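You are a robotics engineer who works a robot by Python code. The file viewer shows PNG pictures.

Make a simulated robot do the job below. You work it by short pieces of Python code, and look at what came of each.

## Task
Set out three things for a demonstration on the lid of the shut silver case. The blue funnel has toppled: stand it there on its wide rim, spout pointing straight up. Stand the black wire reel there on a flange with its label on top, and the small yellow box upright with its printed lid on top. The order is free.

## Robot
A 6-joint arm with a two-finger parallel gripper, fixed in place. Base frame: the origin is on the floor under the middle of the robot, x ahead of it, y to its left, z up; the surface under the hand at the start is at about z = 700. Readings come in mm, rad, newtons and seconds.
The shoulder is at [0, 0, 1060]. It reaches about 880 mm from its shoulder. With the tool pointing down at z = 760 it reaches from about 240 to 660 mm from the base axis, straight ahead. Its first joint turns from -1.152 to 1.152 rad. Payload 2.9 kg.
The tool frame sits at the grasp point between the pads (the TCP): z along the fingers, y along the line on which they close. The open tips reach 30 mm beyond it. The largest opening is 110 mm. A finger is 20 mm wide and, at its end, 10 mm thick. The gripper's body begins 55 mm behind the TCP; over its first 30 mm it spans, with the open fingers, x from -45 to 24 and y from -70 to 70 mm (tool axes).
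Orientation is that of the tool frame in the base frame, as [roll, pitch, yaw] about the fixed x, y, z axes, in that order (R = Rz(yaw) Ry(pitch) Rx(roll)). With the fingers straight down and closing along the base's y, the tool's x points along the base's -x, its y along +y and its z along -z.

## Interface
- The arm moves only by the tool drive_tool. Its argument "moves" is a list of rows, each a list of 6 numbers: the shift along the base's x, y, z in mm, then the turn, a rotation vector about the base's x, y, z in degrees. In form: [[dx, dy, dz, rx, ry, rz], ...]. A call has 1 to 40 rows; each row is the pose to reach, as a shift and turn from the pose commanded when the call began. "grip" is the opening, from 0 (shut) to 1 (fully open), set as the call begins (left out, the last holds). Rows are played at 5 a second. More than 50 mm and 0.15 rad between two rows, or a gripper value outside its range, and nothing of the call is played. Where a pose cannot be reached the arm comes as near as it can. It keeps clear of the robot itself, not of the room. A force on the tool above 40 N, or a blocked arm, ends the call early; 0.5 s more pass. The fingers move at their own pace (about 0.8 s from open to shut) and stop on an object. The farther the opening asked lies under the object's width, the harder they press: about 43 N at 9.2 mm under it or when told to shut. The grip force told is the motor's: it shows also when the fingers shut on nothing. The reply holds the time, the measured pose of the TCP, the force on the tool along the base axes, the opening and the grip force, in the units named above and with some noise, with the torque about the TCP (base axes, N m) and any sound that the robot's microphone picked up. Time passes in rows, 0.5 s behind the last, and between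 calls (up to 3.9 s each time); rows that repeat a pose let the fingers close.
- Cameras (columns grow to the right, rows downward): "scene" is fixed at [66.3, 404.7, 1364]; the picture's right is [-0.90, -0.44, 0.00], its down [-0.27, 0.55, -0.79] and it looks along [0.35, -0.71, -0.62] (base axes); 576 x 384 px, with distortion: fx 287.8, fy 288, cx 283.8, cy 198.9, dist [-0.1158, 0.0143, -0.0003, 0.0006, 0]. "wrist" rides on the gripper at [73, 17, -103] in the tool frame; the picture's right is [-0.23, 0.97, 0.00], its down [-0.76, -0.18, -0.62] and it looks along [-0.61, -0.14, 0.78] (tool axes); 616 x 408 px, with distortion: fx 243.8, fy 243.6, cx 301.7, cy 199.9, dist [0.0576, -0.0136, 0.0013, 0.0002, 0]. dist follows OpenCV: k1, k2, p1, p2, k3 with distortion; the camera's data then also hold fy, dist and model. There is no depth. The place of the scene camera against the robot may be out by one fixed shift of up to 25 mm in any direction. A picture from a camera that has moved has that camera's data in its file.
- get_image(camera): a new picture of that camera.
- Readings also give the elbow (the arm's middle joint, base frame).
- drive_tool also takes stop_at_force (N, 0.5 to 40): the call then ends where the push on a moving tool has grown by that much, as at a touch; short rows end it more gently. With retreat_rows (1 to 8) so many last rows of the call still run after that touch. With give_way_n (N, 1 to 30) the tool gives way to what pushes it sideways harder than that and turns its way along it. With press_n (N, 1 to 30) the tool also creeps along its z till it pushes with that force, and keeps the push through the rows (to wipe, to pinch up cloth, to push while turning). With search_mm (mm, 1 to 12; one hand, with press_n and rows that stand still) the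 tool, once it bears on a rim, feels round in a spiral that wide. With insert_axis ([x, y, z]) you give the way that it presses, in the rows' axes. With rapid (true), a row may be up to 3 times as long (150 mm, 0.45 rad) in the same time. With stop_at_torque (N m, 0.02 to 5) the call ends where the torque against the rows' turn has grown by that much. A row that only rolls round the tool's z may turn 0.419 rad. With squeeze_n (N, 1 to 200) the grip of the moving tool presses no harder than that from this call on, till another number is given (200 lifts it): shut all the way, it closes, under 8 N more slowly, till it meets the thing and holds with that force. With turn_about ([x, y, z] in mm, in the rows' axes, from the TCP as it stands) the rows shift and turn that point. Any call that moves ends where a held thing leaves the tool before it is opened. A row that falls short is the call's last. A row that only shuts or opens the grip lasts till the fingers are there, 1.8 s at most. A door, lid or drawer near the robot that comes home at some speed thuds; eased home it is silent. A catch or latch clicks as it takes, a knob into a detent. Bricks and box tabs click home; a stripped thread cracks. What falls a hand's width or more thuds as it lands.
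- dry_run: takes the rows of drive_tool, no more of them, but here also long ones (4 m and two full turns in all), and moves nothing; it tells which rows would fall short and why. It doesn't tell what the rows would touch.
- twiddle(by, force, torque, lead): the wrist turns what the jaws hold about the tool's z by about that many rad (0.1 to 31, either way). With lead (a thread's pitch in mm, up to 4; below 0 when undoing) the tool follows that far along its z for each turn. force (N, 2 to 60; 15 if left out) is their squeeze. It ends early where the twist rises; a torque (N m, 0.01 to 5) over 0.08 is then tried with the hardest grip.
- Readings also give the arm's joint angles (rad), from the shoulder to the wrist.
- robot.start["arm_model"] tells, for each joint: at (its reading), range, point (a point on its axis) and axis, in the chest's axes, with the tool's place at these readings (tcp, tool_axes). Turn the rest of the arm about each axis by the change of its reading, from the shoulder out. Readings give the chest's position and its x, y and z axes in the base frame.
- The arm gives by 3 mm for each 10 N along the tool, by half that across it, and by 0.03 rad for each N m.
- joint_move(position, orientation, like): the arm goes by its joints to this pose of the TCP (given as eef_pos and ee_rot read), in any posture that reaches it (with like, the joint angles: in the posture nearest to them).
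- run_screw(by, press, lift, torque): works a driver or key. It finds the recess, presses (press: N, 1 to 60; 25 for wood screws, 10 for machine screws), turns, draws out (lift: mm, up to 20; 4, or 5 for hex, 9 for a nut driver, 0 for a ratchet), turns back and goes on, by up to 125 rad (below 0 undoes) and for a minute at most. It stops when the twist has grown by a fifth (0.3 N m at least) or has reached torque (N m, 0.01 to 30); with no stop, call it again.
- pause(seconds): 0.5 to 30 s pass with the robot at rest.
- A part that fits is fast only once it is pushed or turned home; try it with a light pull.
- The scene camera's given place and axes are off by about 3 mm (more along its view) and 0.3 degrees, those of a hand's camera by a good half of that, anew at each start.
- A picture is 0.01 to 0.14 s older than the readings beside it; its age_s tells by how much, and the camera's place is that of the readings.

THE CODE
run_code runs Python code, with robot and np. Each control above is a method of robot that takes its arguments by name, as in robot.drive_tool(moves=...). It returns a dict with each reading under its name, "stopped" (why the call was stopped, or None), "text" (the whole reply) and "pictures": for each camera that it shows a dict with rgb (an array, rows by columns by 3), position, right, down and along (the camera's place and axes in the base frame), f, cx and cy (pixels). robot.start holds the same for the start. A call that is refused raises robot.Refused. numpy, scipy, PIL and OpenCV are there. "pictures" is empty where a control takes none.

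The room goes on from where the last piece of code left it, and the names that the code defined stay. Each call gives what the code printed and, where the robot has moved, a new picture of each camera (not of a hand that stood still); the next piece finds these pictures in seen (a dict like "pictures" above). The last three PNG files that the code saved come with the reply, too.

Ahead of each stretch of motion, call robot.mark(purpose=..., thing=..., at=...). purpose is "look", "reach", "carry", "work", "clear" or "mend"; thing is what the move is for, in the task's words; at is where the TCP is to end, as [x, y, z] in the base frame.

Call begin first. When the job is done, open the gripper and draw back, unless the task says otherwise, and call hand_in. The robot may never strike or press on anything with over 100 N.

Request:
begin()

```text
The code runs in /workdir/runs/start0.
time: 0.0
eef_pos: [305.1, -383.6, 1134.6]
ee_rot: [-3.141, 0.0, -3.142]
contact_force: [0.0, -0.4, -0.5]
moment: [-0.02, 0.01, 0.05]
finger_gap: 110.1
finger_force: 0.0
joint angles: [0.899, 0.428, 0.0, 1.386, 0.0, 1.33, -0.901]
elbow: [114.7, -140.9, 1380.5]
chest position: [-0.1, 0.7, 1058.7]
chest axes: [[1.0, 0.0002, 0.0], [-0.0002, 1.0, 0.0], [0.0, 0.0, 1.0]]
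at 0 s; pictures: scene, wrist
```

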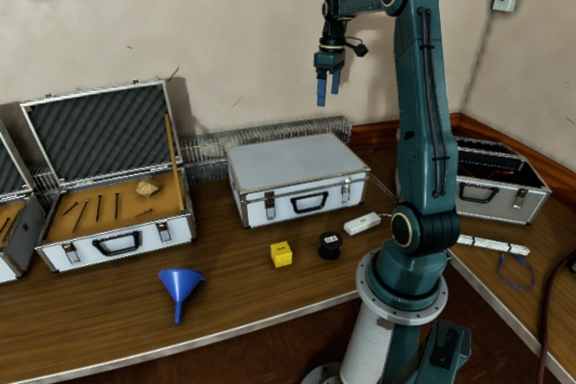

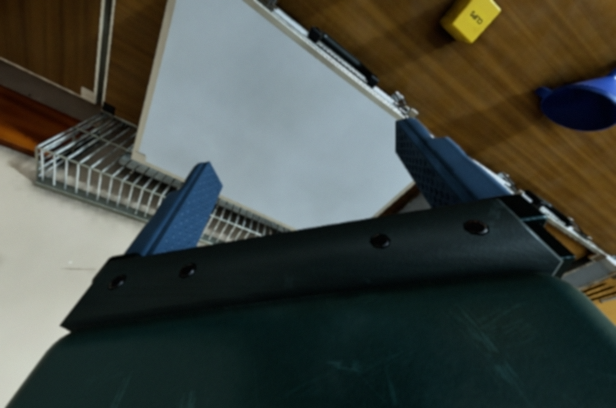

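```python
import numpy as np, cv2
from PIL import Image
S=robot.start
print(S.keys())
print(S['arm_model'])
for k,p in S['pictures'].items():
    print(k,{a:b for a,b in p.items() if a!='rgb'})
def crop(p,x0,y0,x1,y1,s,name):
    im=Image.fromarray(p['rgb'][y0:y1,x0:x1]).resize(((x1-x0)*s,(y1-y0)*s),Image.BICUBIC); im.save(name)
sc=S['pictures']['scene']; w0=S['pictures']['wrist']
crop(sc,140,120,400,340,5,'a.png')
crop(w0,0,0,616,300,2,'b.png')
```

```text
dict_keys(['stopped', 'text', 'time', 'eef_pos', 'ee_rot', 'contact_force', 'moment', 'finger_gap', 'finger_force', 'joint angles', 'elbow', 'chest position', 'chest axes', 'pictures', 'arm_model'])
{'at': [0.89972, 0.42708, 0.0, 1.38527, 0.00052, 1.32942, -0.90042], 'range': [[-1.11701, 1.11701], [-1.46608, 2.05949], [0.0, 0.0], [0.03491, 2.56563], [-1.46608, 1.46608], [-2.00713, 2.00713], [-3.00197, 3.00197]], 'point': [[0.0, 0.0, -119.0], [0.0, 0.0, 0.0], [28.4, -35.7, 100.3], [111.1, -139.9, 322.2], [267.7, -337.1, 290.1], [304.2, -383.2, 275.6], [304.2, -383.2, 209.6]], 'axis': [[0.0, 0.0, -1.0], [0.7831, 0.6219, 0.0], [0.0, 0.0, 0.0], [0.7831, 0.6219, 0.0], [-0.1488, 0.1874, -0.971], [0.7834, 0.6215, -0.0001], [-0.0002, 0.0001, -1.0]], 'slides': [False, False, False, False, False, False, False], 'tcp': [304.2, -383.2, 74.6], 'tool_axes': [[-1.0, -0.0003, 0.0002], [-0.0003, 1.0, 0.0001], [-0.0002, 0.0001, -1.0]]}
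scene {'position': array([  66.3,  404.7, 1364. ]), 'right': array([-0.8989, -0.4381,  0.    ]), 'down': array([-0.2696,  0.5531, -0.7883]), 'along': array([ 0.3454, -0.7086, -0.6153]), 'f': 287.8, 'cx': 283.8, 'cy': 198.9, 'fy': 288.0, 'dist': array([-0.1158,  0.0143, -0.0003,  0.0006,  0.    ]), 'model': 'radial', 'age_s': 0.101}
wrist {'position': array([ 230.8, -366.4, 1238.2]), 'right': array([2.259e-01, 9.742e-01, 3.000e-04]), 'down': array([ 0.7614, -0.1768,  0.6237]), 'along': array([ 0.6077, -0.1406, -0.7816]), 'f': 243.8, 'cx': 301.7, 'cy': 199.9, 'fy': 243.6, 'dist': array([ 0.0576, -0.0136,  0.0013,  0.0002,  0.    ]), 'model': 'radial', 'age_s': 0.129}
at 0 s; pictures: a.png, b.png
```

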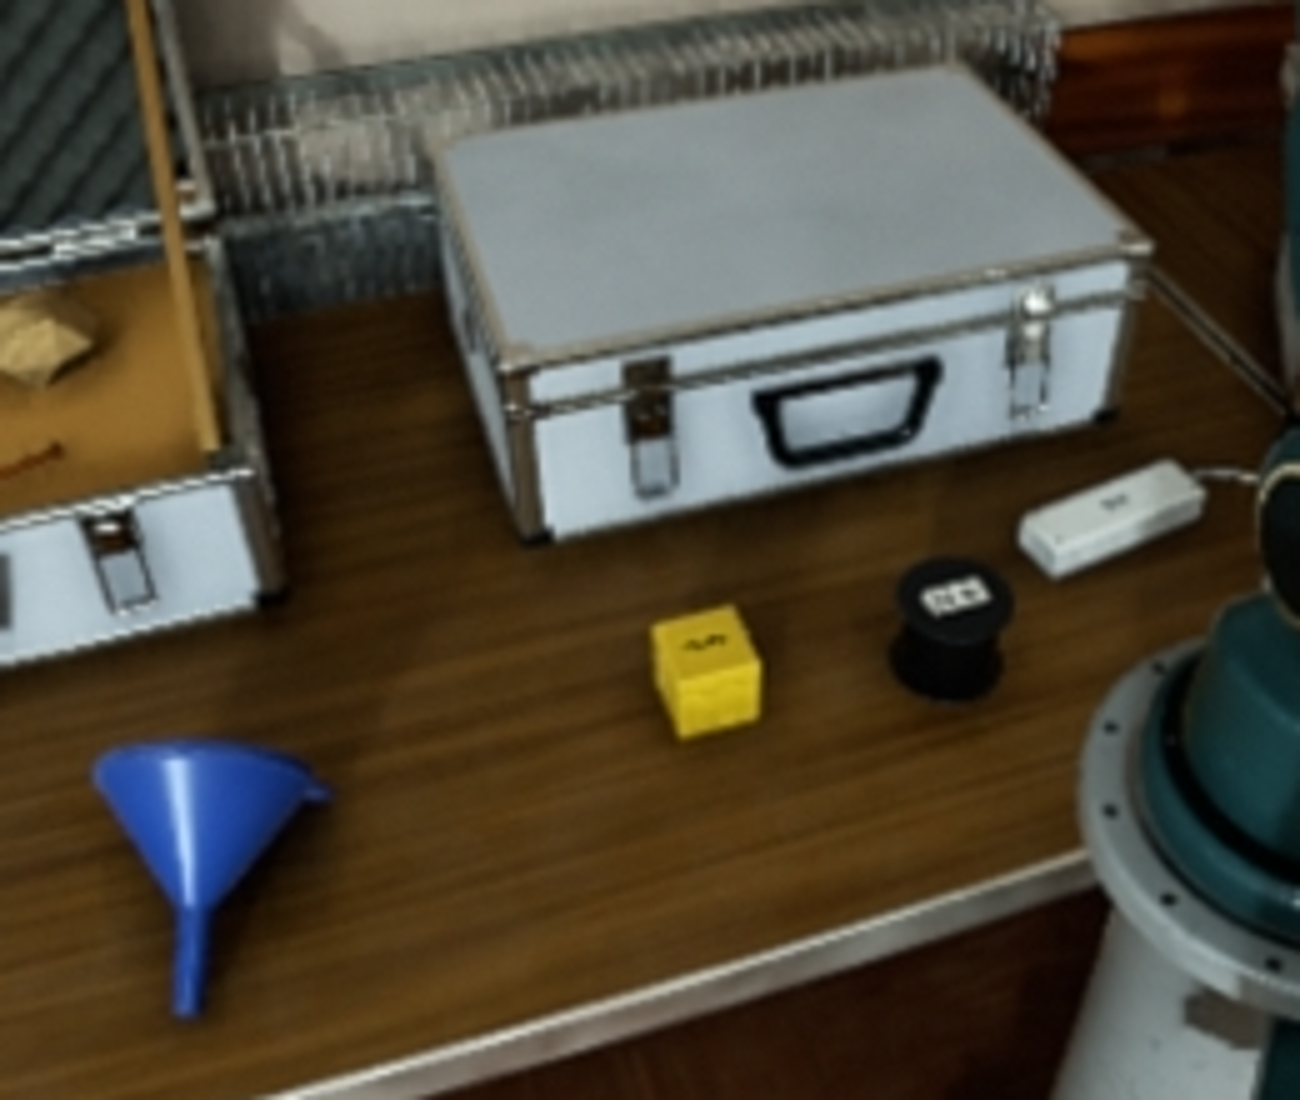

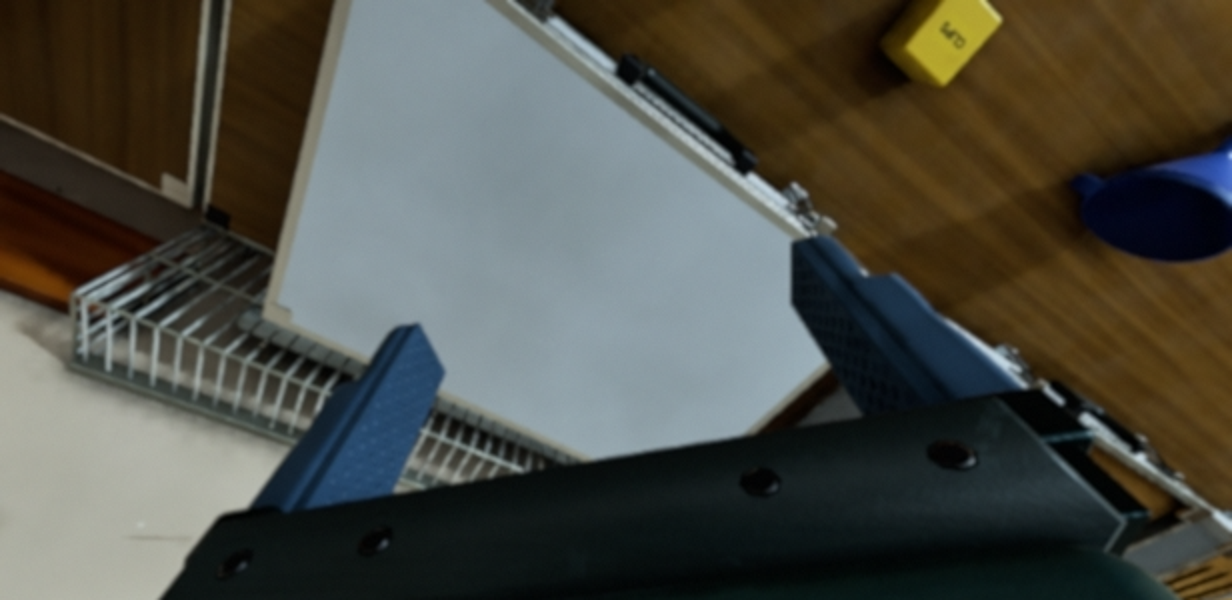

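```python
from scipy.spatial.transform import Rotation as Rot
from scipy.optimize import least_squares
np.set_printoptions(precision=3,suppress=True,linewidth=150)
def KD(p): return np.array([[p['f'],0,p['cx']],[0,p['fy'],p['cy']],[0,0,1.]]),np.array(p['dist'],float)
def RC(p):
    M=np.array([p['right'],p['down'],p['along']],float).T
    U,_,V=np.linalg.svd(M); return U@V
def ray(p,u,v):
    K,D=KD(p)
    n=cv2.undistortPointsIter(np.array([[[u,v]]],float),K,D,None,None,(3,100,1e-9))[0,0]
    d=RC(p)@np.array([n[0],n[1],1.]); return np.array(p['position'],float),d/np.linalg.norm(d)
def onz(p,u,v,z):
    o,d=ray(p,u,v); return o+d*(z-o[2])/d[2]
def proj(p,P):
    K,D=KD(p); P=np.atleast_2d(P).astype(float)
    Q=(P-np.array(p['position']))@RC(p)
    return cv2.projectPoints(Q.reshape(-1,1,3),np.zeros(3),np.zeros(3),K,D)[0].reshape(-1,2)
def tri(*obs):
    A=np.zeros((3,3));b=np.zeros(3);rs=[]
    for p,u,v in obs:
        o,d=ray(p,u,v);M=np.eye(3)-np.outer(d,d);A+=M;b+=M@o;rs.append((o,M))
    X=np.linalg.solve(A,b); return X,[round(float(np.linalg.norm(M@(X-o))),1) for o,M in rs]
def sa(x,y): return (140+(x+.5)/5-.5,120+(y+.5)/5-.5)
def wb(x,y): return ((x+.5)/2-.5,(y+.5)/2-.5)
print('box text',tri((sc,*sa(704,643)),(w0,*wb(953,36))))
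print('case back right corner',tri((sc,*sa(958,62)),(w0,*wb(265,318))))
print('funnel tab',tri((sc,*sa(328,795)),(w0,*wb(1075,184))))
for z in (700,830,850):
    print(z,[onz(sc,*sa(*q),z) for q in [(433,148),(958,62),(1150,243),(510,365)]])
for n,q in dict(casefoot=(535,545),casefoot2=(1112,420),boxbl=(680,740),boxbr=(760,720),reelbot=(947,660),spout=(186,1015),tab=(328,795),edge=(270,1097),edge2=(1080,850)).items():
    print(n,onz(sc,*sa(*q),700))
crop(sc,150,255,220,335,14,'a.png')
crop(sc,260,220,350,275,14,'b.png')
crop(w0,520,55,616,145,10,'c.png')
```

```text
box text (array([ 320.666, -100.352,  740.649]), [2.7, 2.7])
case back right corner (array([ 384.141, -721.222,  831.66 ]), [2.5, 2.5])
funnel tab (array([481.368,  62.511, 699.293]), [2.4, 2.4])
700 [array([ 863.045, -590.166,  700.   ]), array([  466.076, -1000.443,   700.   ]), array([ 195.816, -722.514,  700.   ]), array([ 603.115, -324.028,  700.   ])]
830 [array([ 707.056, -395.388,  830.   ]), array([ 387.807, -725.339,  830.   ]), array([ 170.459, -501.825,  830.   ]), array([ 498.016, -181.355,  830.   ])]
850 [array([ 683.058, -365.422,  850.   ]), array([ 375.765, -683.016,  850.   ]), array([ 166.558, -467.873,  850.   ]), array([ 481.846, -159.405,  850.   ])]
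casefoot [ 479.904 -161.788  700.   ]
casefoot2 [ 166.36  -461.396  700.   ]
boxbl [319.173 -60.01  700.   ]
boxbr [283.838 -93.636 700.   ]
reelbot [ 200.417 -185.463  700.   ]
spout [459.353 204.714 700.   ]
tab [478.179  63.229 700.   ]
edge [394.999 218.502 700.   ]
edge2 [ 89.5   -86.504 700.   ]
at 0 s; pictures: a.png, b.png, c.png
```

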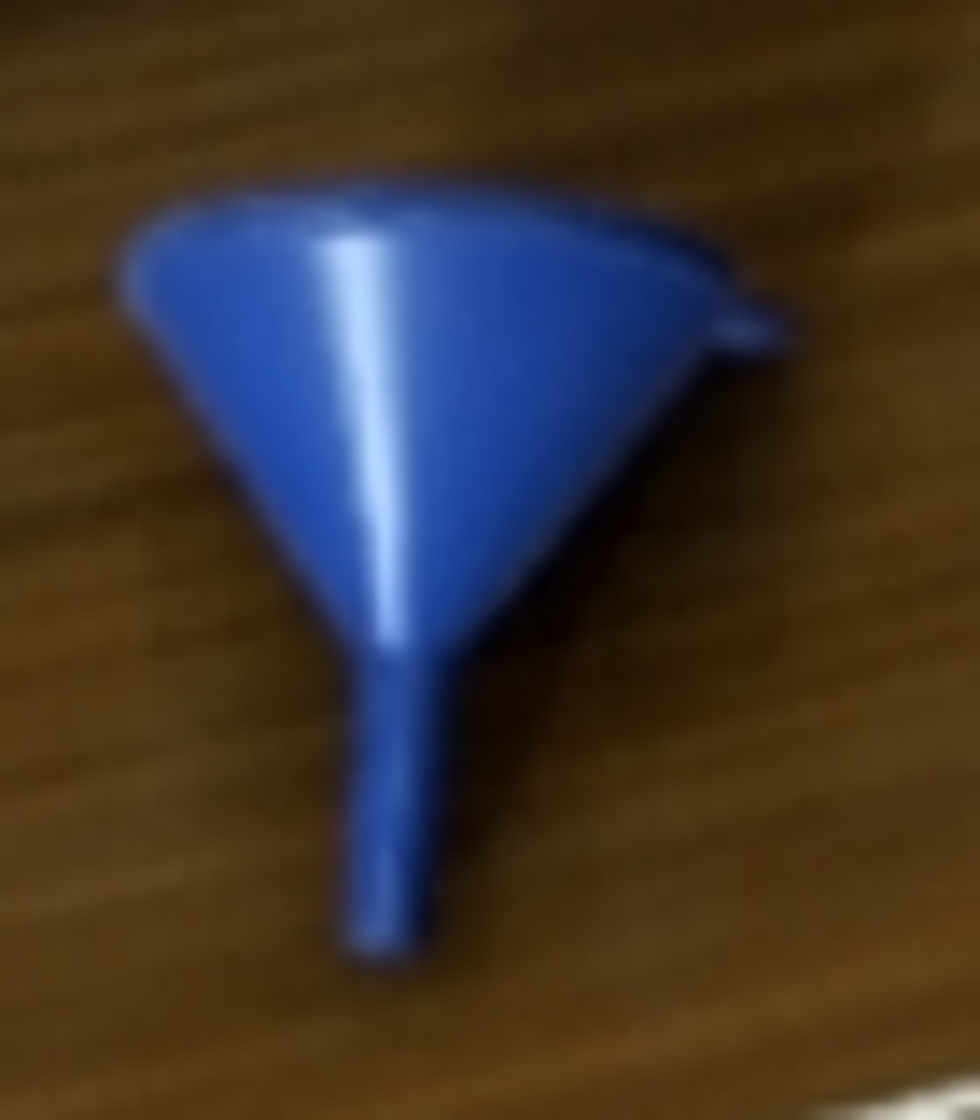

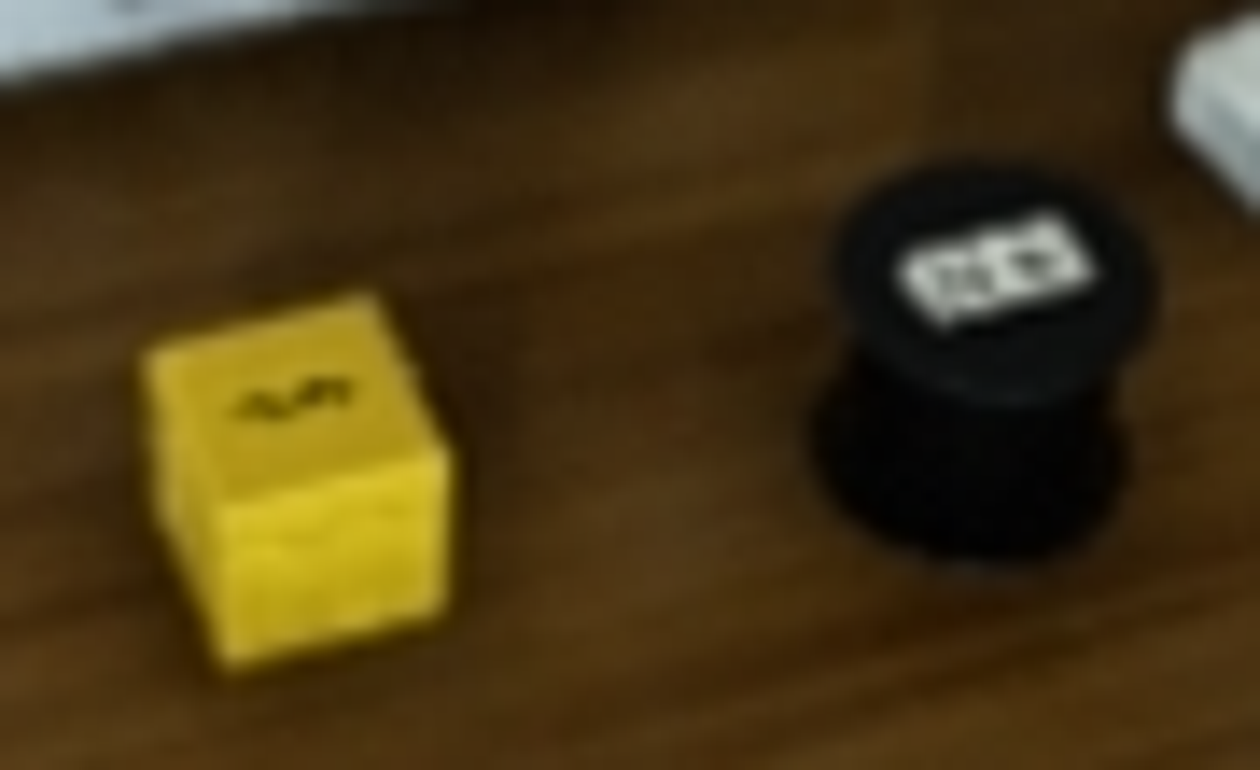

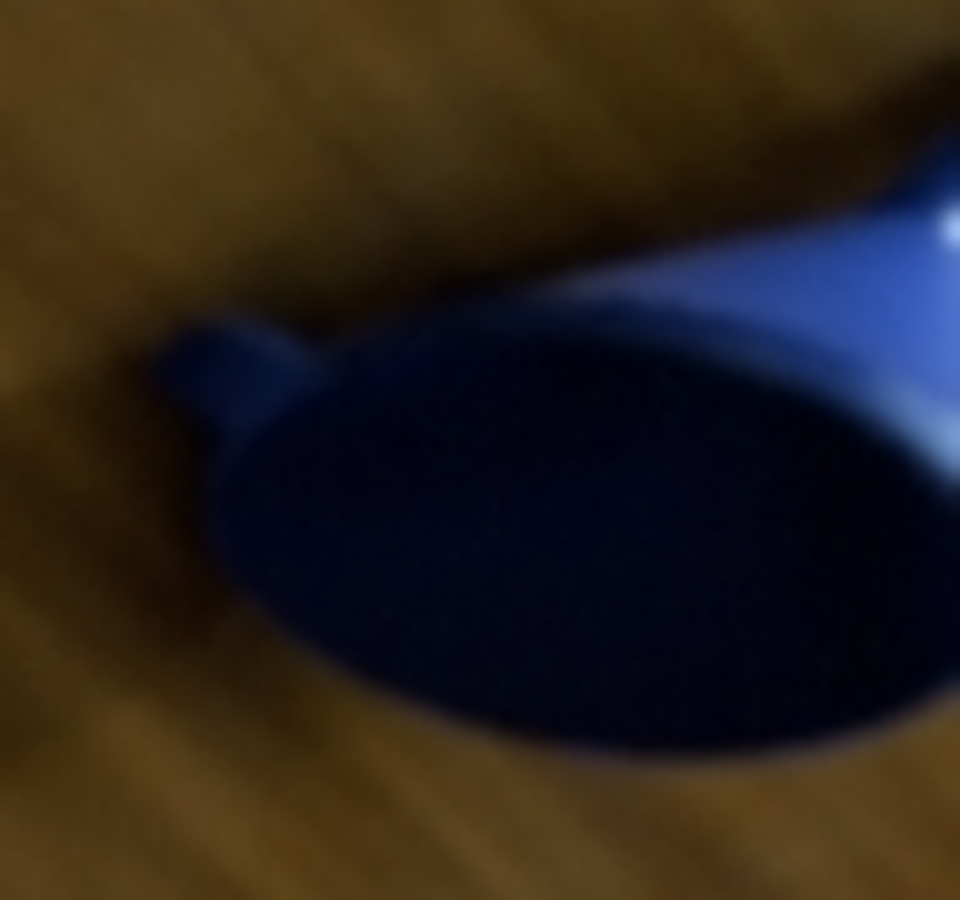

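```python
am=S['arm_model']
def fk(q):
    T=np.eye(4); pts=[]
    for i in range(7):
        a=np.array(am['axis'][i],float); p=np.array(am['point'][i],float)
        pts.append(T[:3,:3]@p+T[:3,3])
        if np.linalg.norm(a)<.1: continue
        R=Rot.from_rotvec(a/np.linalg.norm(a)*(q[i]-am['at'][i])).as_matrix()
        M=np.eye(4);M[:3,:3]=R;M[:3,3]=p-R@p; T=T@M
    c=np.array([0,0,1060.])
    return T[:3,:3]@np.array(am['tcp'])+T[:3,3]+c, T[:3,:3]@np.array(am['tool_axes']).T, np.array(pts)+c
idx=[0,1,3,4,5,6]
rng=np.array(am['range'])[idx]
def ik(P,R,q0):
    def f(x):
        q=np.zeros(7);q[idx]=x;p,r,_=fk(q)
        return np.r_[p-P,300*Rot.from_matrix(r@R.T).as_rotvec()]
    s=least_squares(f,np.clip(np.array(q0)[idx],rng[:,0]+1e-3,rng[:,1]-1e-3),bounds=(rng[:,0],rng[:,1]))
    q=np.zeros(7);q[idx]=s.x;return q,np.linalg.norm(s.fun)
def avg(cam,n=8):
    ps=[robot.get_image(camera=cam)['pictures'][cam] for _ in range(n)]
    p=dict(ps[-1]); p['rgb']=np.clip(np.mean([q['rgb'].astype(float) for q in ps],0)+.5,0,255).astype(np.uint8)
    for k in ('position','right','down','along'): p[k]=np.mean([q[k] for q in ps],0)
    return p
def show(p,x0,y0,x1,y1,s,name,pts=None,lines=None,gamma=1.0):
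    a=(255*(p['rgb'][y0:y1,x0:x1]/255.)**gamma).astype(np.uint8)
    im=np.array(Image.fromarray(a).resize(((x1-x0)*s,(y1-y0)*s),Image.BICUBIC))
    cv=lambda P:((proj(p,P)-[x0,y0]+.5)*s-.5)
    if pts is not None:
        for u in cv(pts): cv2.circle(im,(int(round(u[0])),int(round(u[1]))),3,(255,0,0),-1)
    for L in (lines or []):
        cv2.polylines(im,[np.round(cv(L)).astype(np.int32)],False,(255,60,60),1,cv2.LINE_AA)
    Image.fromarray(im).save(name)
sc=avg('scene'); w0=avg('wrist')
P0=np.array(S['eef_pos']);R0=Rot.from_euler('xyz',S['ee_rot']).as_matrix()
def tipl(P,R,g):
    return [np.array([P+R@np.array([x,sg*y,30]) for x,y in [(-10,g/2),(10,g/2),(10,g/2+10),(-10,g/2+10),(-10,g/2)]]) for sg in (1,-1)]
show(sc,300,40,370,120,12,'a.png',lines=tipl(P0,R0,110),gamma=.7)
th=np.linspace(0,2*np.pi,73)
def circ(c,r): return np.c_[c[0]+r*np.cos(th),c[1]+r*np.sin(th),c[2]+0*th]
show(sc,330,180,480,340,6,'b.png',lines=[np.array([[0,0,z] for z in range(600,1100,20)])],gamma=.7)
show(w0,100,80,520,280,3,'c.png',lines=tipl(P0,R0,110),gamma=.7)
print(w0['position'])
```

```text
[ 230.8 -366.4 1238.2]
at 0 s; pictures: a.png, b.png, c.png
```

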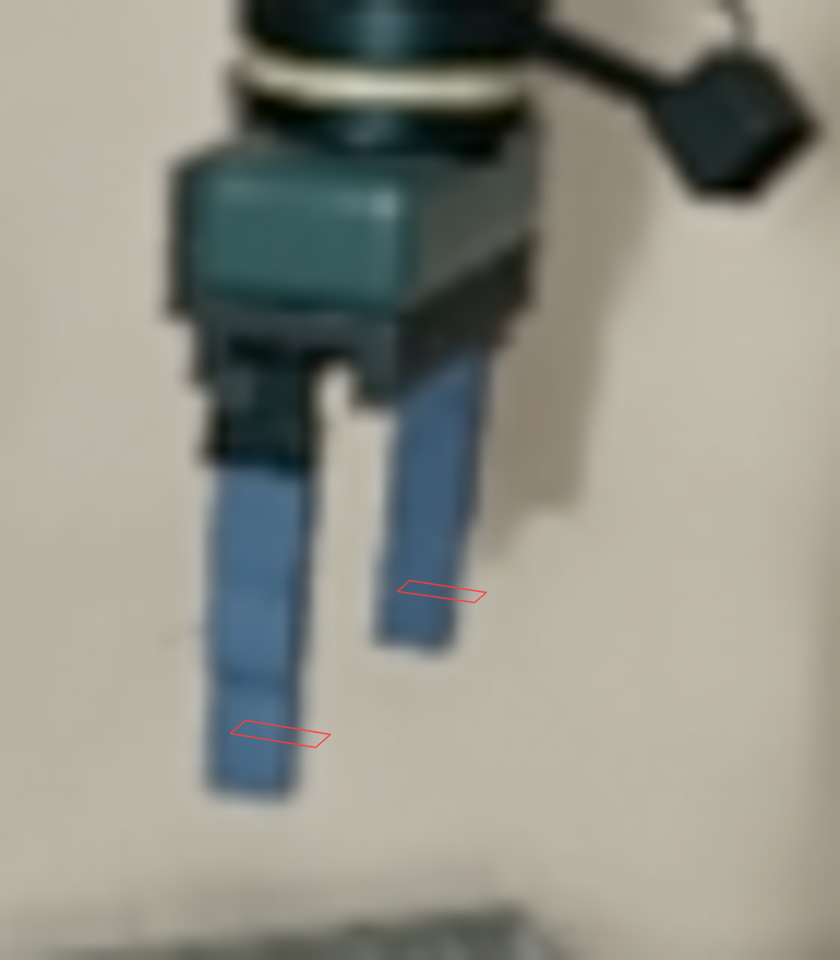

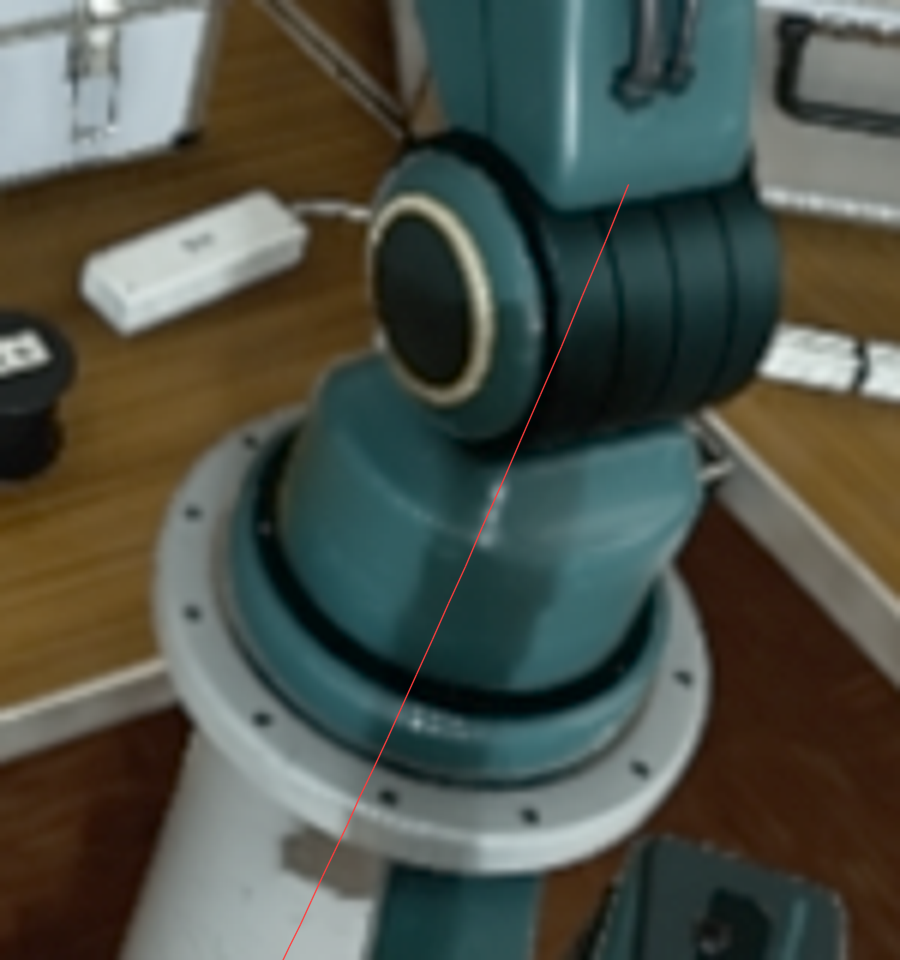

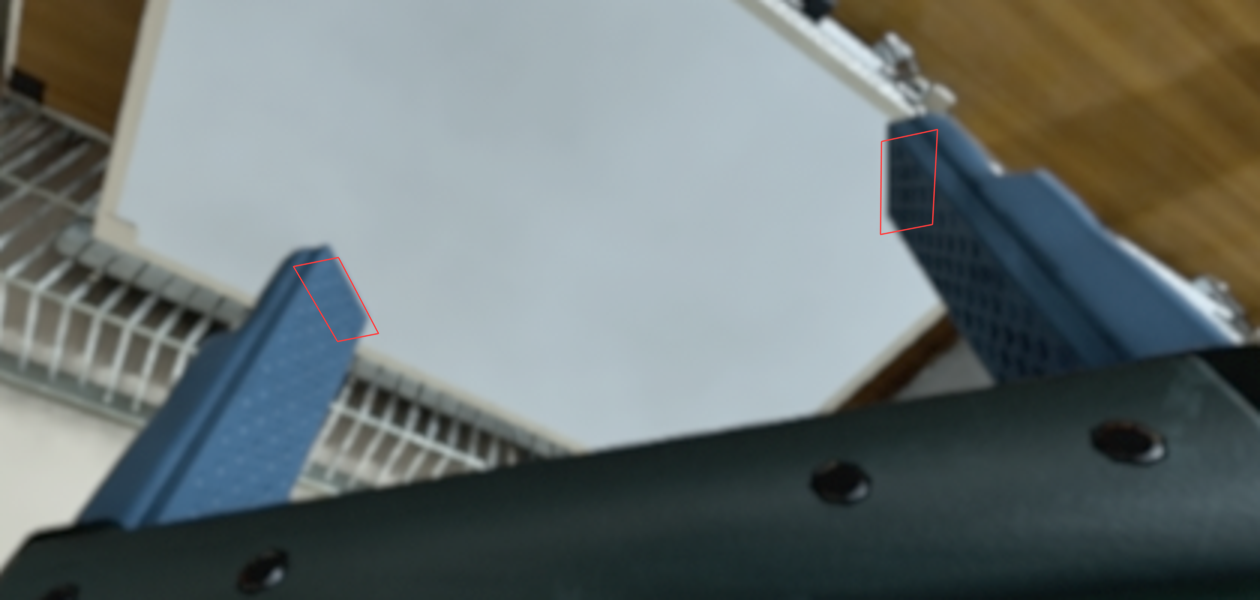

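```python
def uv(x0,y0,s): return lambda x,y:(x0+(x+.5)/s-.5,y0+(y+.5)/s-.5)
A=uv(300,40,12);B=uv(330,180,6)
bolts=[B(*q) for q in [(251,441),(192,512),(192,612),(262,719),(389,797),(531,816),(640,769),(684,678)]]
tips=[(P0+R0@[-10,65,30],A(207,793)),(P0+R0@[10,65,30],A(291,803)),(P0+R0@[-10,-55,30],A(375,645)),(P0+R0@[10,-55,30],A(448,655))]
common=[(sa(704,643),wb(953,36)),(sa(958,62),wb(265,318))]
def shifted(p,d,r=None):
    q=dict(p);q['position']=np.array(p['position'])+d
    if r is not None:
        M=Rot.from_rotvec(r).as_matrix()
        for k in ('right','down','along'): q[k]=M@np.array(p[k])
    return q
def res(x):
    p=shifted(sc,x[:3],x[3:6]); r=[]
    for i,b in enumerate(bolts):
        a=x[8]+i*np.pi/6
        r+=list((proj(p,[x[6]*np.cos(a),x[6]*np.sin(a),x[7]])[0]-b)/.3)
    for P,u in tips: r+=list((proj(p,P)[0]-u)/.6)
    for a,b in common: r.append(tri2(p,a,w0,b)/3)
    r+=list(x[:3]/15)+list(x[3:6]/np.radians(.25))
    return np.array(r)
def tri2(p,a,q,b):
    o,d=ray(p,*a);o2,d2=ray(q,*b);n=np.cross(d,d2);return (o-o2)@n/np.linalg.norm(n)
print([onz(sc,*b,860) for b in bolts])
s=least_squares(res,[0,0,0,0,0,0,90,860,-.7],x_scale=[1,1,1,.001,.001,.001,1,1,.01]);print(s.x,np.degrees(s.x[3:6]),s.fun)
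print(np.sqrt(np.diag(np.linalg.inv(s.jac.T@s.jac))))
SD,SR=s.x[:3],s.x[3:6]
sc2=shifted(sc,SD,SR)
print('box text',tri((sc2,*sa(704,643)),(w0,*wb(953,36))))
print('case back right corner',tri((sc2,*sa(958,62)),(w0,*wb(265,318))))
print('funnel tab',tri((sc2,*sa(328,795)),(w0,*wb(1075,184))))
show(sc,260,220,350,275,14,'a.png',gamma=.55)
show(w0,430,0,515,55,14,'b.png',gamma=.7)
```

```text
[array([ 76.96, -81.17, 860.  ]), array([ 89.143, -37.056, 860.   ]), array([ 77.735,   7.017, 860.   ]), array([ 45.053,  39.709, 860.   ]), array([  0.138,  51.571, 860.   ]), array([-44.238,  39.825, 860.   ]), array([-76.547,   7.346, 860.   ]), array([-88.422, -36.57 , 860.   ])]
[ -4.514   2.016  12.986  -0.003   0.002  -0.     81.575 915.499  -0.525] [-0.152  0.135 -0.019] [-0.303 -0.493 -0.014 -0.22   0.584  0.379  0.414  0.142 -0.421  0.034 -0.321  0.019  0.008  0.268  0.066 -0.209 -0.289 -0.497 -0.335  0.136 -0.346
 -0.169  0.077  0.132  1.009  0.726 -0.301  0.134  0.866 -0.609  0.541 -0.077]
[2.362 4.054 3.072 0.004 0.003 0.003 0.833 4.075 0.005]
box text (array([ 318.14 , -104.897,  748.508]), [1.5, 1.5])
case back right corner (array([ 373.197, -698.821,  857.336]), [1.1, 1.1])
funnel tab (array([479.459,  58.65 , 704.415]), [1.9, 1.9])
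at 0 s; pictures: a.png, b.png
```

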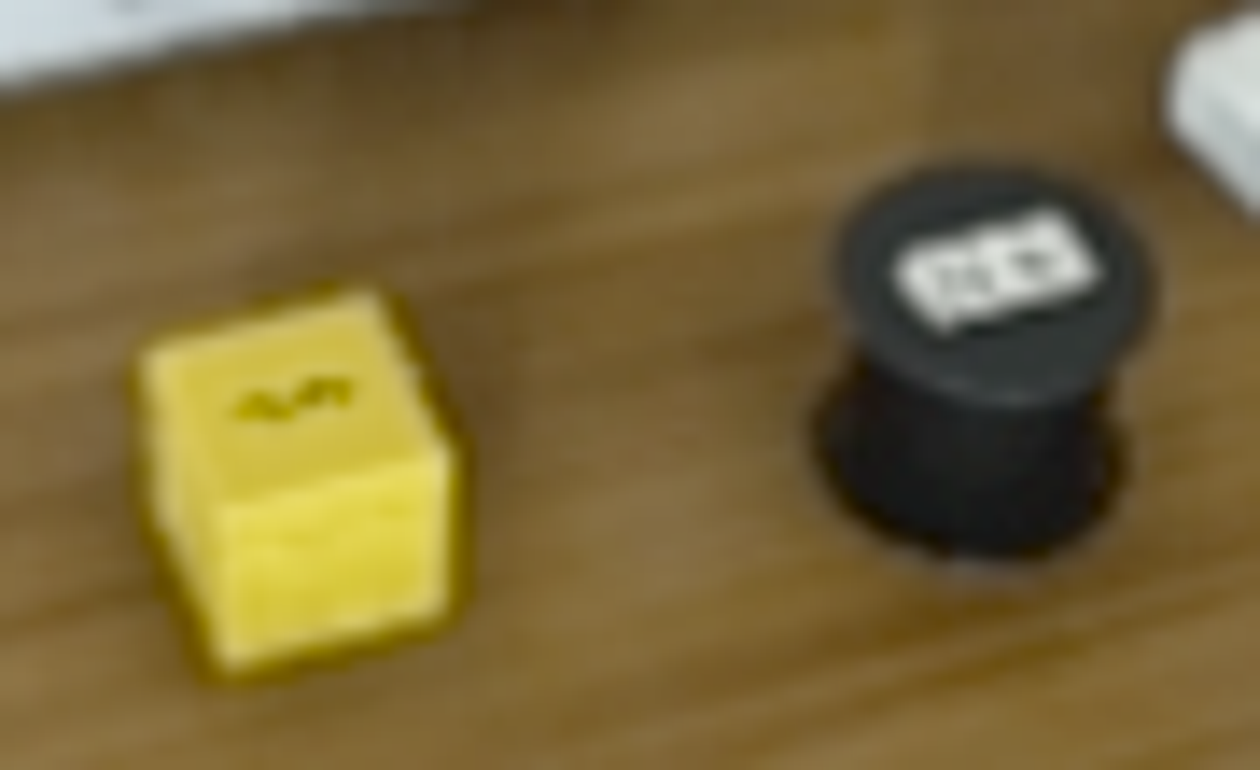

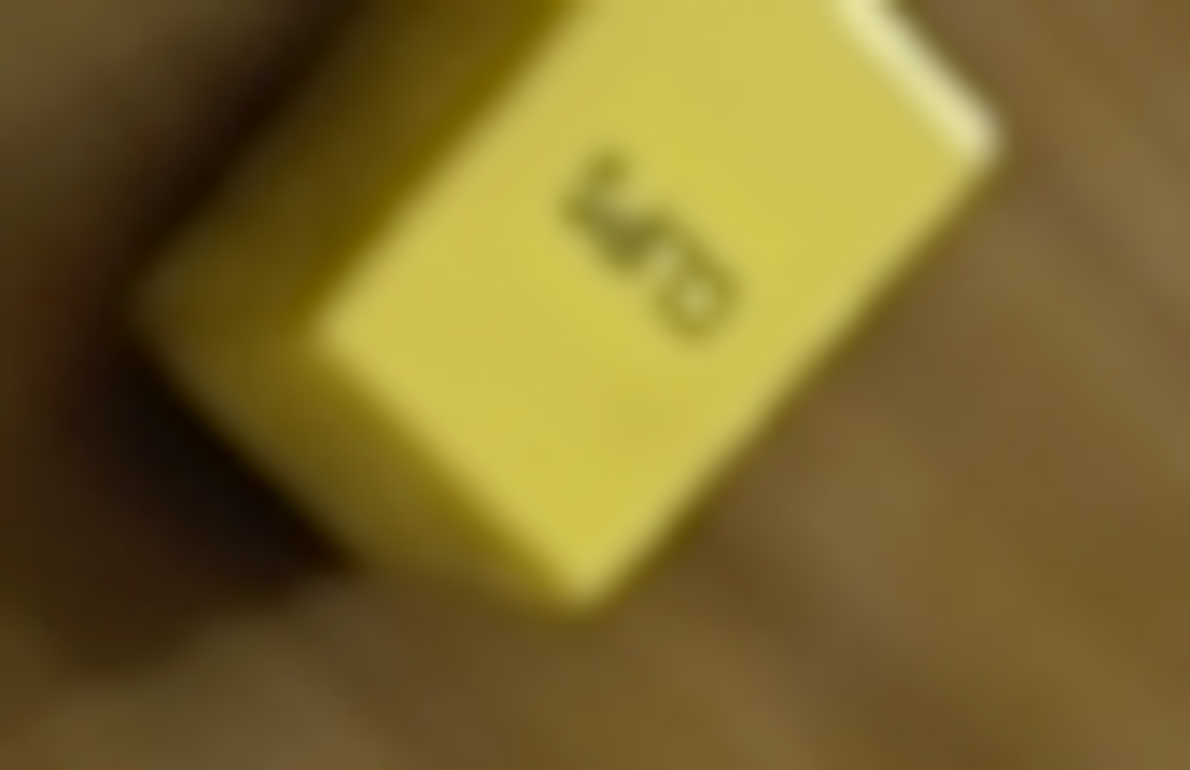

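```python
A=uv(260,220,14);B=uv(430,0,14)
for a,b in [((145,355),(582,612)),((372,292),(312,335)),((220,508),(1008,140))]:
    print(tri((sc2,*A(*a)),(w0,*B(*b))))
print('box top',[onz(sc2,*A(*a),750) for a in [(145,355),(372,292),(452,450),(220,508)]])
print('box bot',[onz(sc2,*A(*a),700) for a in [(228,672),(445,612)]])
def fitc(P):
    P=np.array(P);s=least_squares(lambda x:np.hypot(P[:,0]-x[0],P[:,1]-x[1])-x[2],[*P[:,:2].mean(0),30]);return s.x
top=[(835,270),(870,200),(975,163),(1090,195),(1155,290),(1120,365),(1020,402),(900,365)]
bot=[(812,440),(850,515),(930,560),(1000,567),(1080,540),(1128,465)]
for z in (745,750,755,760): print(z,fitc([onz(sc2,*A(*a),z) for a in top]))
print(fitc([onz(sc2,*A(*a),701) for a in bot]))
for z in (840,850,857):
    print(z,[onz(sc2,*sa(*q),z) for q in [(433,148),(958,62),(1150,243),(510,365)]])
print([onz(sc2,*sa(*q),700) for q in [(1116,420),(530,545)]])
print('white',[onz(sc2,*sa(*q),722) for q in [(1020,520),(1055,550),(1205,490),(1170,460)]])
def Rdown(yaw):  # yaw deg: direction the camera looks to
    return Rot.from_euler('z',yaw,degrees=True).as_matrix()@np.diag([-1.,1,-1])
q0=S['joint angles']
for P,y in [((198,-194,760),-45),((198,-194,860),-45),((318,-105,745),-46)]:
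    print(ik(np.array(P),Rdown(y),q0))
    print(robot.dry_run(moves=[[*(np.array(P)-P0),0,0,y]])['text'])
```

```text
(array([ 352.724, -104.42 ,  746.526]), [1.5, 1.5])
(array([ 316.543, -140.399,  748.785]), [1.6, 1.6])
(array([316.98 , -70.965, 750.31 ]), [2.1, 2.1])
box top [array([ 352.774, -101.755,  750.   ]), array([ 317.768, -139.409,  750.   ]), array([ 283.594, -106.192,  750.   ]), array([319.294, -71.275, 750.   ])]
box bot [array([317.622, -69.929, 700.   ]), array([ 283.391, -104.713,  700.   ])]
745 [ 199.634 -206.807   35.104]
750 [ 198.544 -201.953   34.826]
755 [ 197.453 -197.099   34.548]
760 [ 196.362 -192.245   34.27 ]
[ 197.838 -197.873   35.092]
840 [array([ 705.336, -400.424,  840.   ]), array([ 384.807, -735.989,  840.   ]), array([ 165.378, -510.059,  840.   ]), array([ 494.893, -184.79 ,  840.   ])]
850 [array([ 693.351, -385.393,  850.   ]), array([ 378.791, -714.709,  850.   ]), array([ 163.449, -492.987,  850.   ]), array([ 486.827, -173.774,  850.   ])]
857 [array([ 684.962, -374.872,  857.   ]), array([ 374.58 , -699.813,  857.   ]), array([ 162.099, -481.036,  857.   ]), array([ 481.182, -166.064,  857.   ])]
[array([ 159.455, -482.274,  700.   ]), array([ 485.072, -171.743,  700.   ])]
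white [array([ 189.054, -318.105,  722.   ]), array([ 159.687, -300.149,  722.   ]), array([  80.896, -404.094,  722.   ]), array([ 110.193, -425.541,  722.   ])]
(array([ 0.775,  0.871,  0.   ,  2.435,  0.   , -0.164,  0.01 ]), np.float64(3.4640099751593996e-13))
every row is in reach
(array([0.775, 0.509, 0.   , 2.492, 0.   , 0.141, 0.01 ]), np.float64(5.329045554866601e-13))
every row is in reach
(array([ 0.319,  0.921,  0.   ,  2.234,  0.   , -0.013,  0.484]), np.float64(3.5464353851157583e-12))
every row is in reach
at 0 s; pictures: scene, wrist
```

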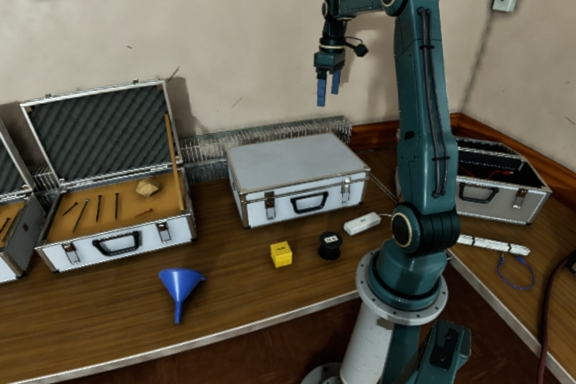

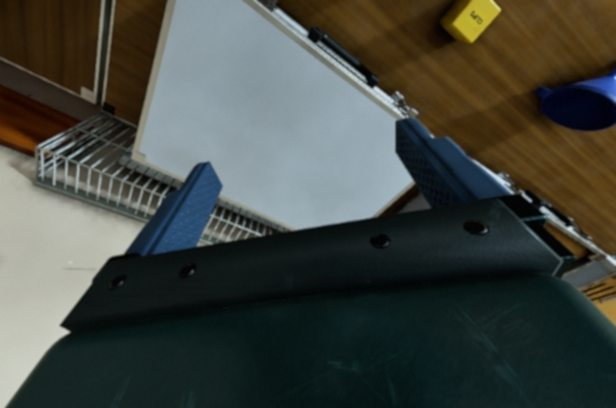

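```python
from scipy.spatial.transform import Slerp
from scipy.ndimage import gaussian_filter1d
CP=P0.copy(); CR=R0.copy(); last=S
def rows_of(poses):
    return [[*(P-CP),*np.degrees(Rot.from_matrix(R@CR.T).as_rotvec())] for P,R in poses]
def retime(Ps,Rs,vmax=42,wmax=.13,a0=3,a1=4):
    Rr=Rot.from_matrix(Rs)
    ds=np.maximum(np.linalg.norm(np.diff(Ps,axis=0),axis=1)/vmax,(Rr[1:]*Rr[:-1].inv()).magnitude()/wmax)+1e-9
    s=np.r_[0,np.cumsum(ds)];L=s[-1];n=2
    while True:
        k=np.arange(n);v=np.minimum(1,np.minimum((k+.7)/a0,(n-k-.4)/a1))
        if v.sum()>=L:break
        n+=1
    t=np.clip(np.cumsum(v)/v.sum()*L,0,L)
    sl=Slerp(s,Rr)
    return [(np.array([np.interp(x,s,Ps[:,j]) for j in range(3)]),sl(x).as_matrix()) for x in t]
def path(wps,smooth=22,start=None,**kw):
    wps=[start or (CP,CR)]+[(np.array(P,float),R) for P,R in wps]
    P=np.array([w[0] for w in wps]);Rr=Rot.from_matrix([w[1] for w in wps])
    d=np.r_[0,np.cumsum(np.maximum(np.linalg.norm(np.diff(P,axis=0),axis=1),(Rr[1:]*Rr[:-1].inv()).magnitude()*320)+1e-6)]
    t=np.linspace(0,d[-1],int(d[-1])+2)
    X=np.c_[[np.interp(t,d,P[:,j]) for j in range(3)]].T
    Q=Slerp(d,Rr)(t).as_quat()
    for i in range(1,len(Q)):
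        if Q[i]@Q[i-1]<0:Q[i]*=-1
    Y=np.c_[X,Q];m=len(Y)-1
    Z=np.r_[2*Y[0]-Y[:0:-1],Y,2*Y[-1]-Y[-2::-1]]
    Y=gaussian_filter1d(Z,min(smooth,m/4.1),axis=0)[m:2*m+1]
    return retime(Y[:,:3],Rot.from_quat(Y[:,3:]).as_matrix(),**kw)
def meas(r): return np.array(r['eef_pos']),Rot.from_euler('xyz',r['ee_rot']).as_matrix()
def go(poses,**kw):
    global CP,CR,last
    r=robot.drive_tool(moves=[[float(x) for x in w] for w in rows_of(poses)],**kw); last=r
    if r['stopped']: CP,CR=meas(r)
    else: CP,CR=poses[-1][0].copy(),poses[-1][1].copy()
    print(r['text']);print('cmd',CP,'stopped',r['stopped']);return r
Rr_=Rdown(-45)
pp=path([((202,-204,880),Rr_),((198,-198,815),Rr_)])
print(len(pp),robot.dry_run(moves=rows_of(pp))['text'])
robot.mark(purpose='reach',thing='black wire reel',at=[198,-198,742])
r=go(pp,grip=0.9)
```

```text
13 every row is in reach
time: 3.0
eef_pos: [196.8, -199.1, 815.0]
ee_rot: [3.139, -0.001, 2.358]
contact_force: [-0.5, -0.1, -0.8]
moment: [0.0, 0.0, -0.01]
finger_gap: 98.8
finger_force: 0.0
joint angles: [0.792, 0.672, 0.0, 2.473, -0.002, -0.003, -0.01]
elbow: [177.1, -178.5, 1327.9]
joints allow a turn about the tool's z of: [2.967, -2.967]
chest position: [-0.1, 0.7, 1058.7]
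chest axes: [[1.0, 0.0, 0.0], [0.0, 1.0, 0.0], [0.0, 0.0, 1.0]]
cmd [ 198. -198.  815.] stopped None
at 3 s; pictures: scene, wrist
```

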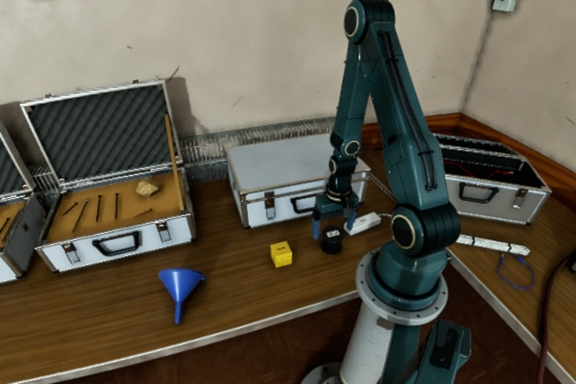

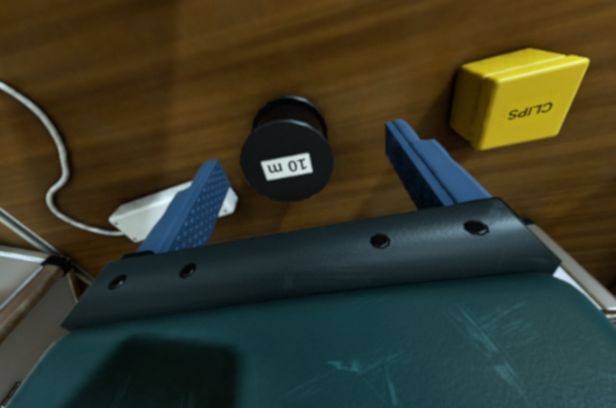

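```python
w1=avg('wrist',6); s1=shifted(avg('scene',6),SD,SR); P1,R1=meas(last)
def sq(c,h,yaw,z):
    M=Rot.from_euler('z',yaw,degrees=True).as_matrix()
    return np.array([np.array([c[0],c[1],z])+M@[a*h,b*h,0] for a,b in [(1,1),(1,-1),(-1,-1),(-1,1),(1,1)]])
show(w1,180,30,616,240,3,'a.png',lines=[circ((198,-198,755),35),circ((198,-198,702),35),sq((317.5,-105),25,45.5,750),sq((317.5,-105),25,45.5,700)]+tipl(P1,R1,98.8),gamma=.7)
show(s1,295,190,375,270,12,'b.png',lines=tipl(P1,R1,98.8),gamma=.7)
print(tri((w1,287,166),(sc2,*A(996,268))), tri((w1,530,110),(sc2,*A(293,397)),(w0,*B(650,245))))
```

```text
(array([ 209.503, -247.139,  706.871]), [0.5, 0.5]) (array([ 317.128, -104.448,  748.4  ]), [2.0, 2.9, 1.9])
at 3 s; pictures: a.png, b.png
```

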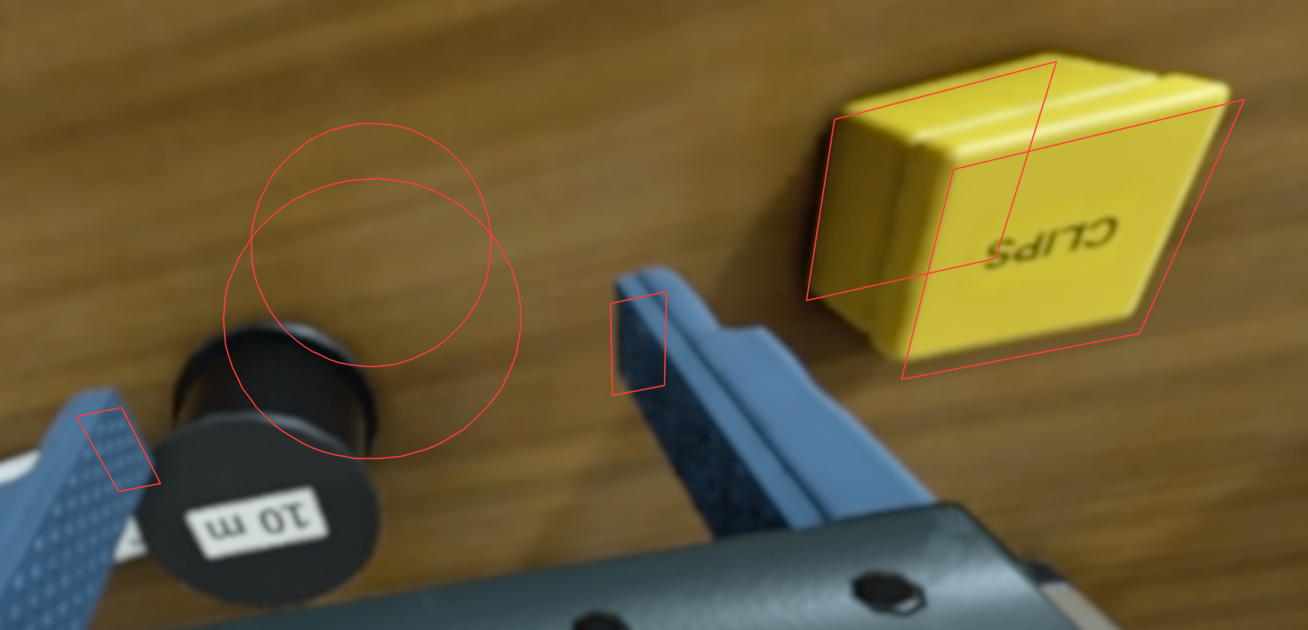

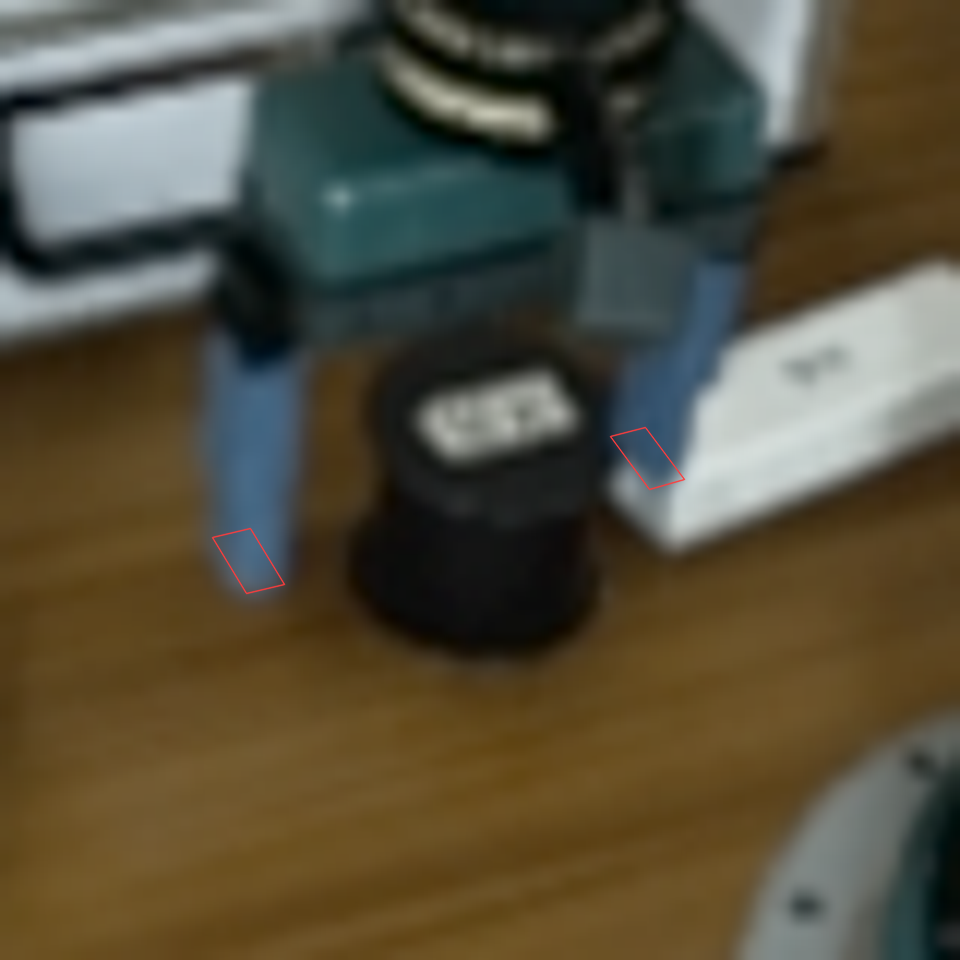

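```python
def label(p,x0,y0,x1,y1,thr=150):
    m=(p['rgb'][y0:y1,x0:x1].min(2)>thr).astype(np.uint8)
    m=cv2.morphologyEx(m,cv2.MORPH_CLOSE,np.ones((3,3),np.uint8))
    cs,_=cv2.findContours(m,cv2.RETR_EXTERNAL,cv2.CHAIN_APPROX_NONE)
    c=cv2.convexHull(max(cs,key=cv2.contourArea));M=cv2.moments(c);return x0+M['m10']/M['m00'],y0+M['m01']/M['m00']
for i in range(4):
    r=robot.get_image(camera='wrist');p=r['pictures']['wrist'];print(r.get('time'),label(p,238,150,320,230))
w1=avg('wrist',6); s1=shifted(avg('scene',6),SD,SR)
a=label(w1,238,150,320,230);b=label(s1,326,215,345,235,110);print(a,b,tri((w1,*a),(s1,*b)))
print(onz(w1,*a,755),onz(s1,*b,755))
show(w1,0,0,616,408,2,'a.png');show(s1,0,0,576,384,2,'b.png')
```

```text
None (265.35090702947844, 203.94954648526078)
None (265.4298245614035, 203.9426900584795)
None (265.42886356996786, 203.9494595384166)
None (265.4298245614035, 203.9426900584795)
(265.48573975044565, 203.96939988116458) (335.90070921985813, 223.96453900709218) (array([ 199.641, -255.301,  766.81 ]), [2.0, 2.0])
[ 200.877 -263.894  755.   ] [ 204.304 -269.185  755.   ]
at 3 s; pictures: a.png, b.png
```

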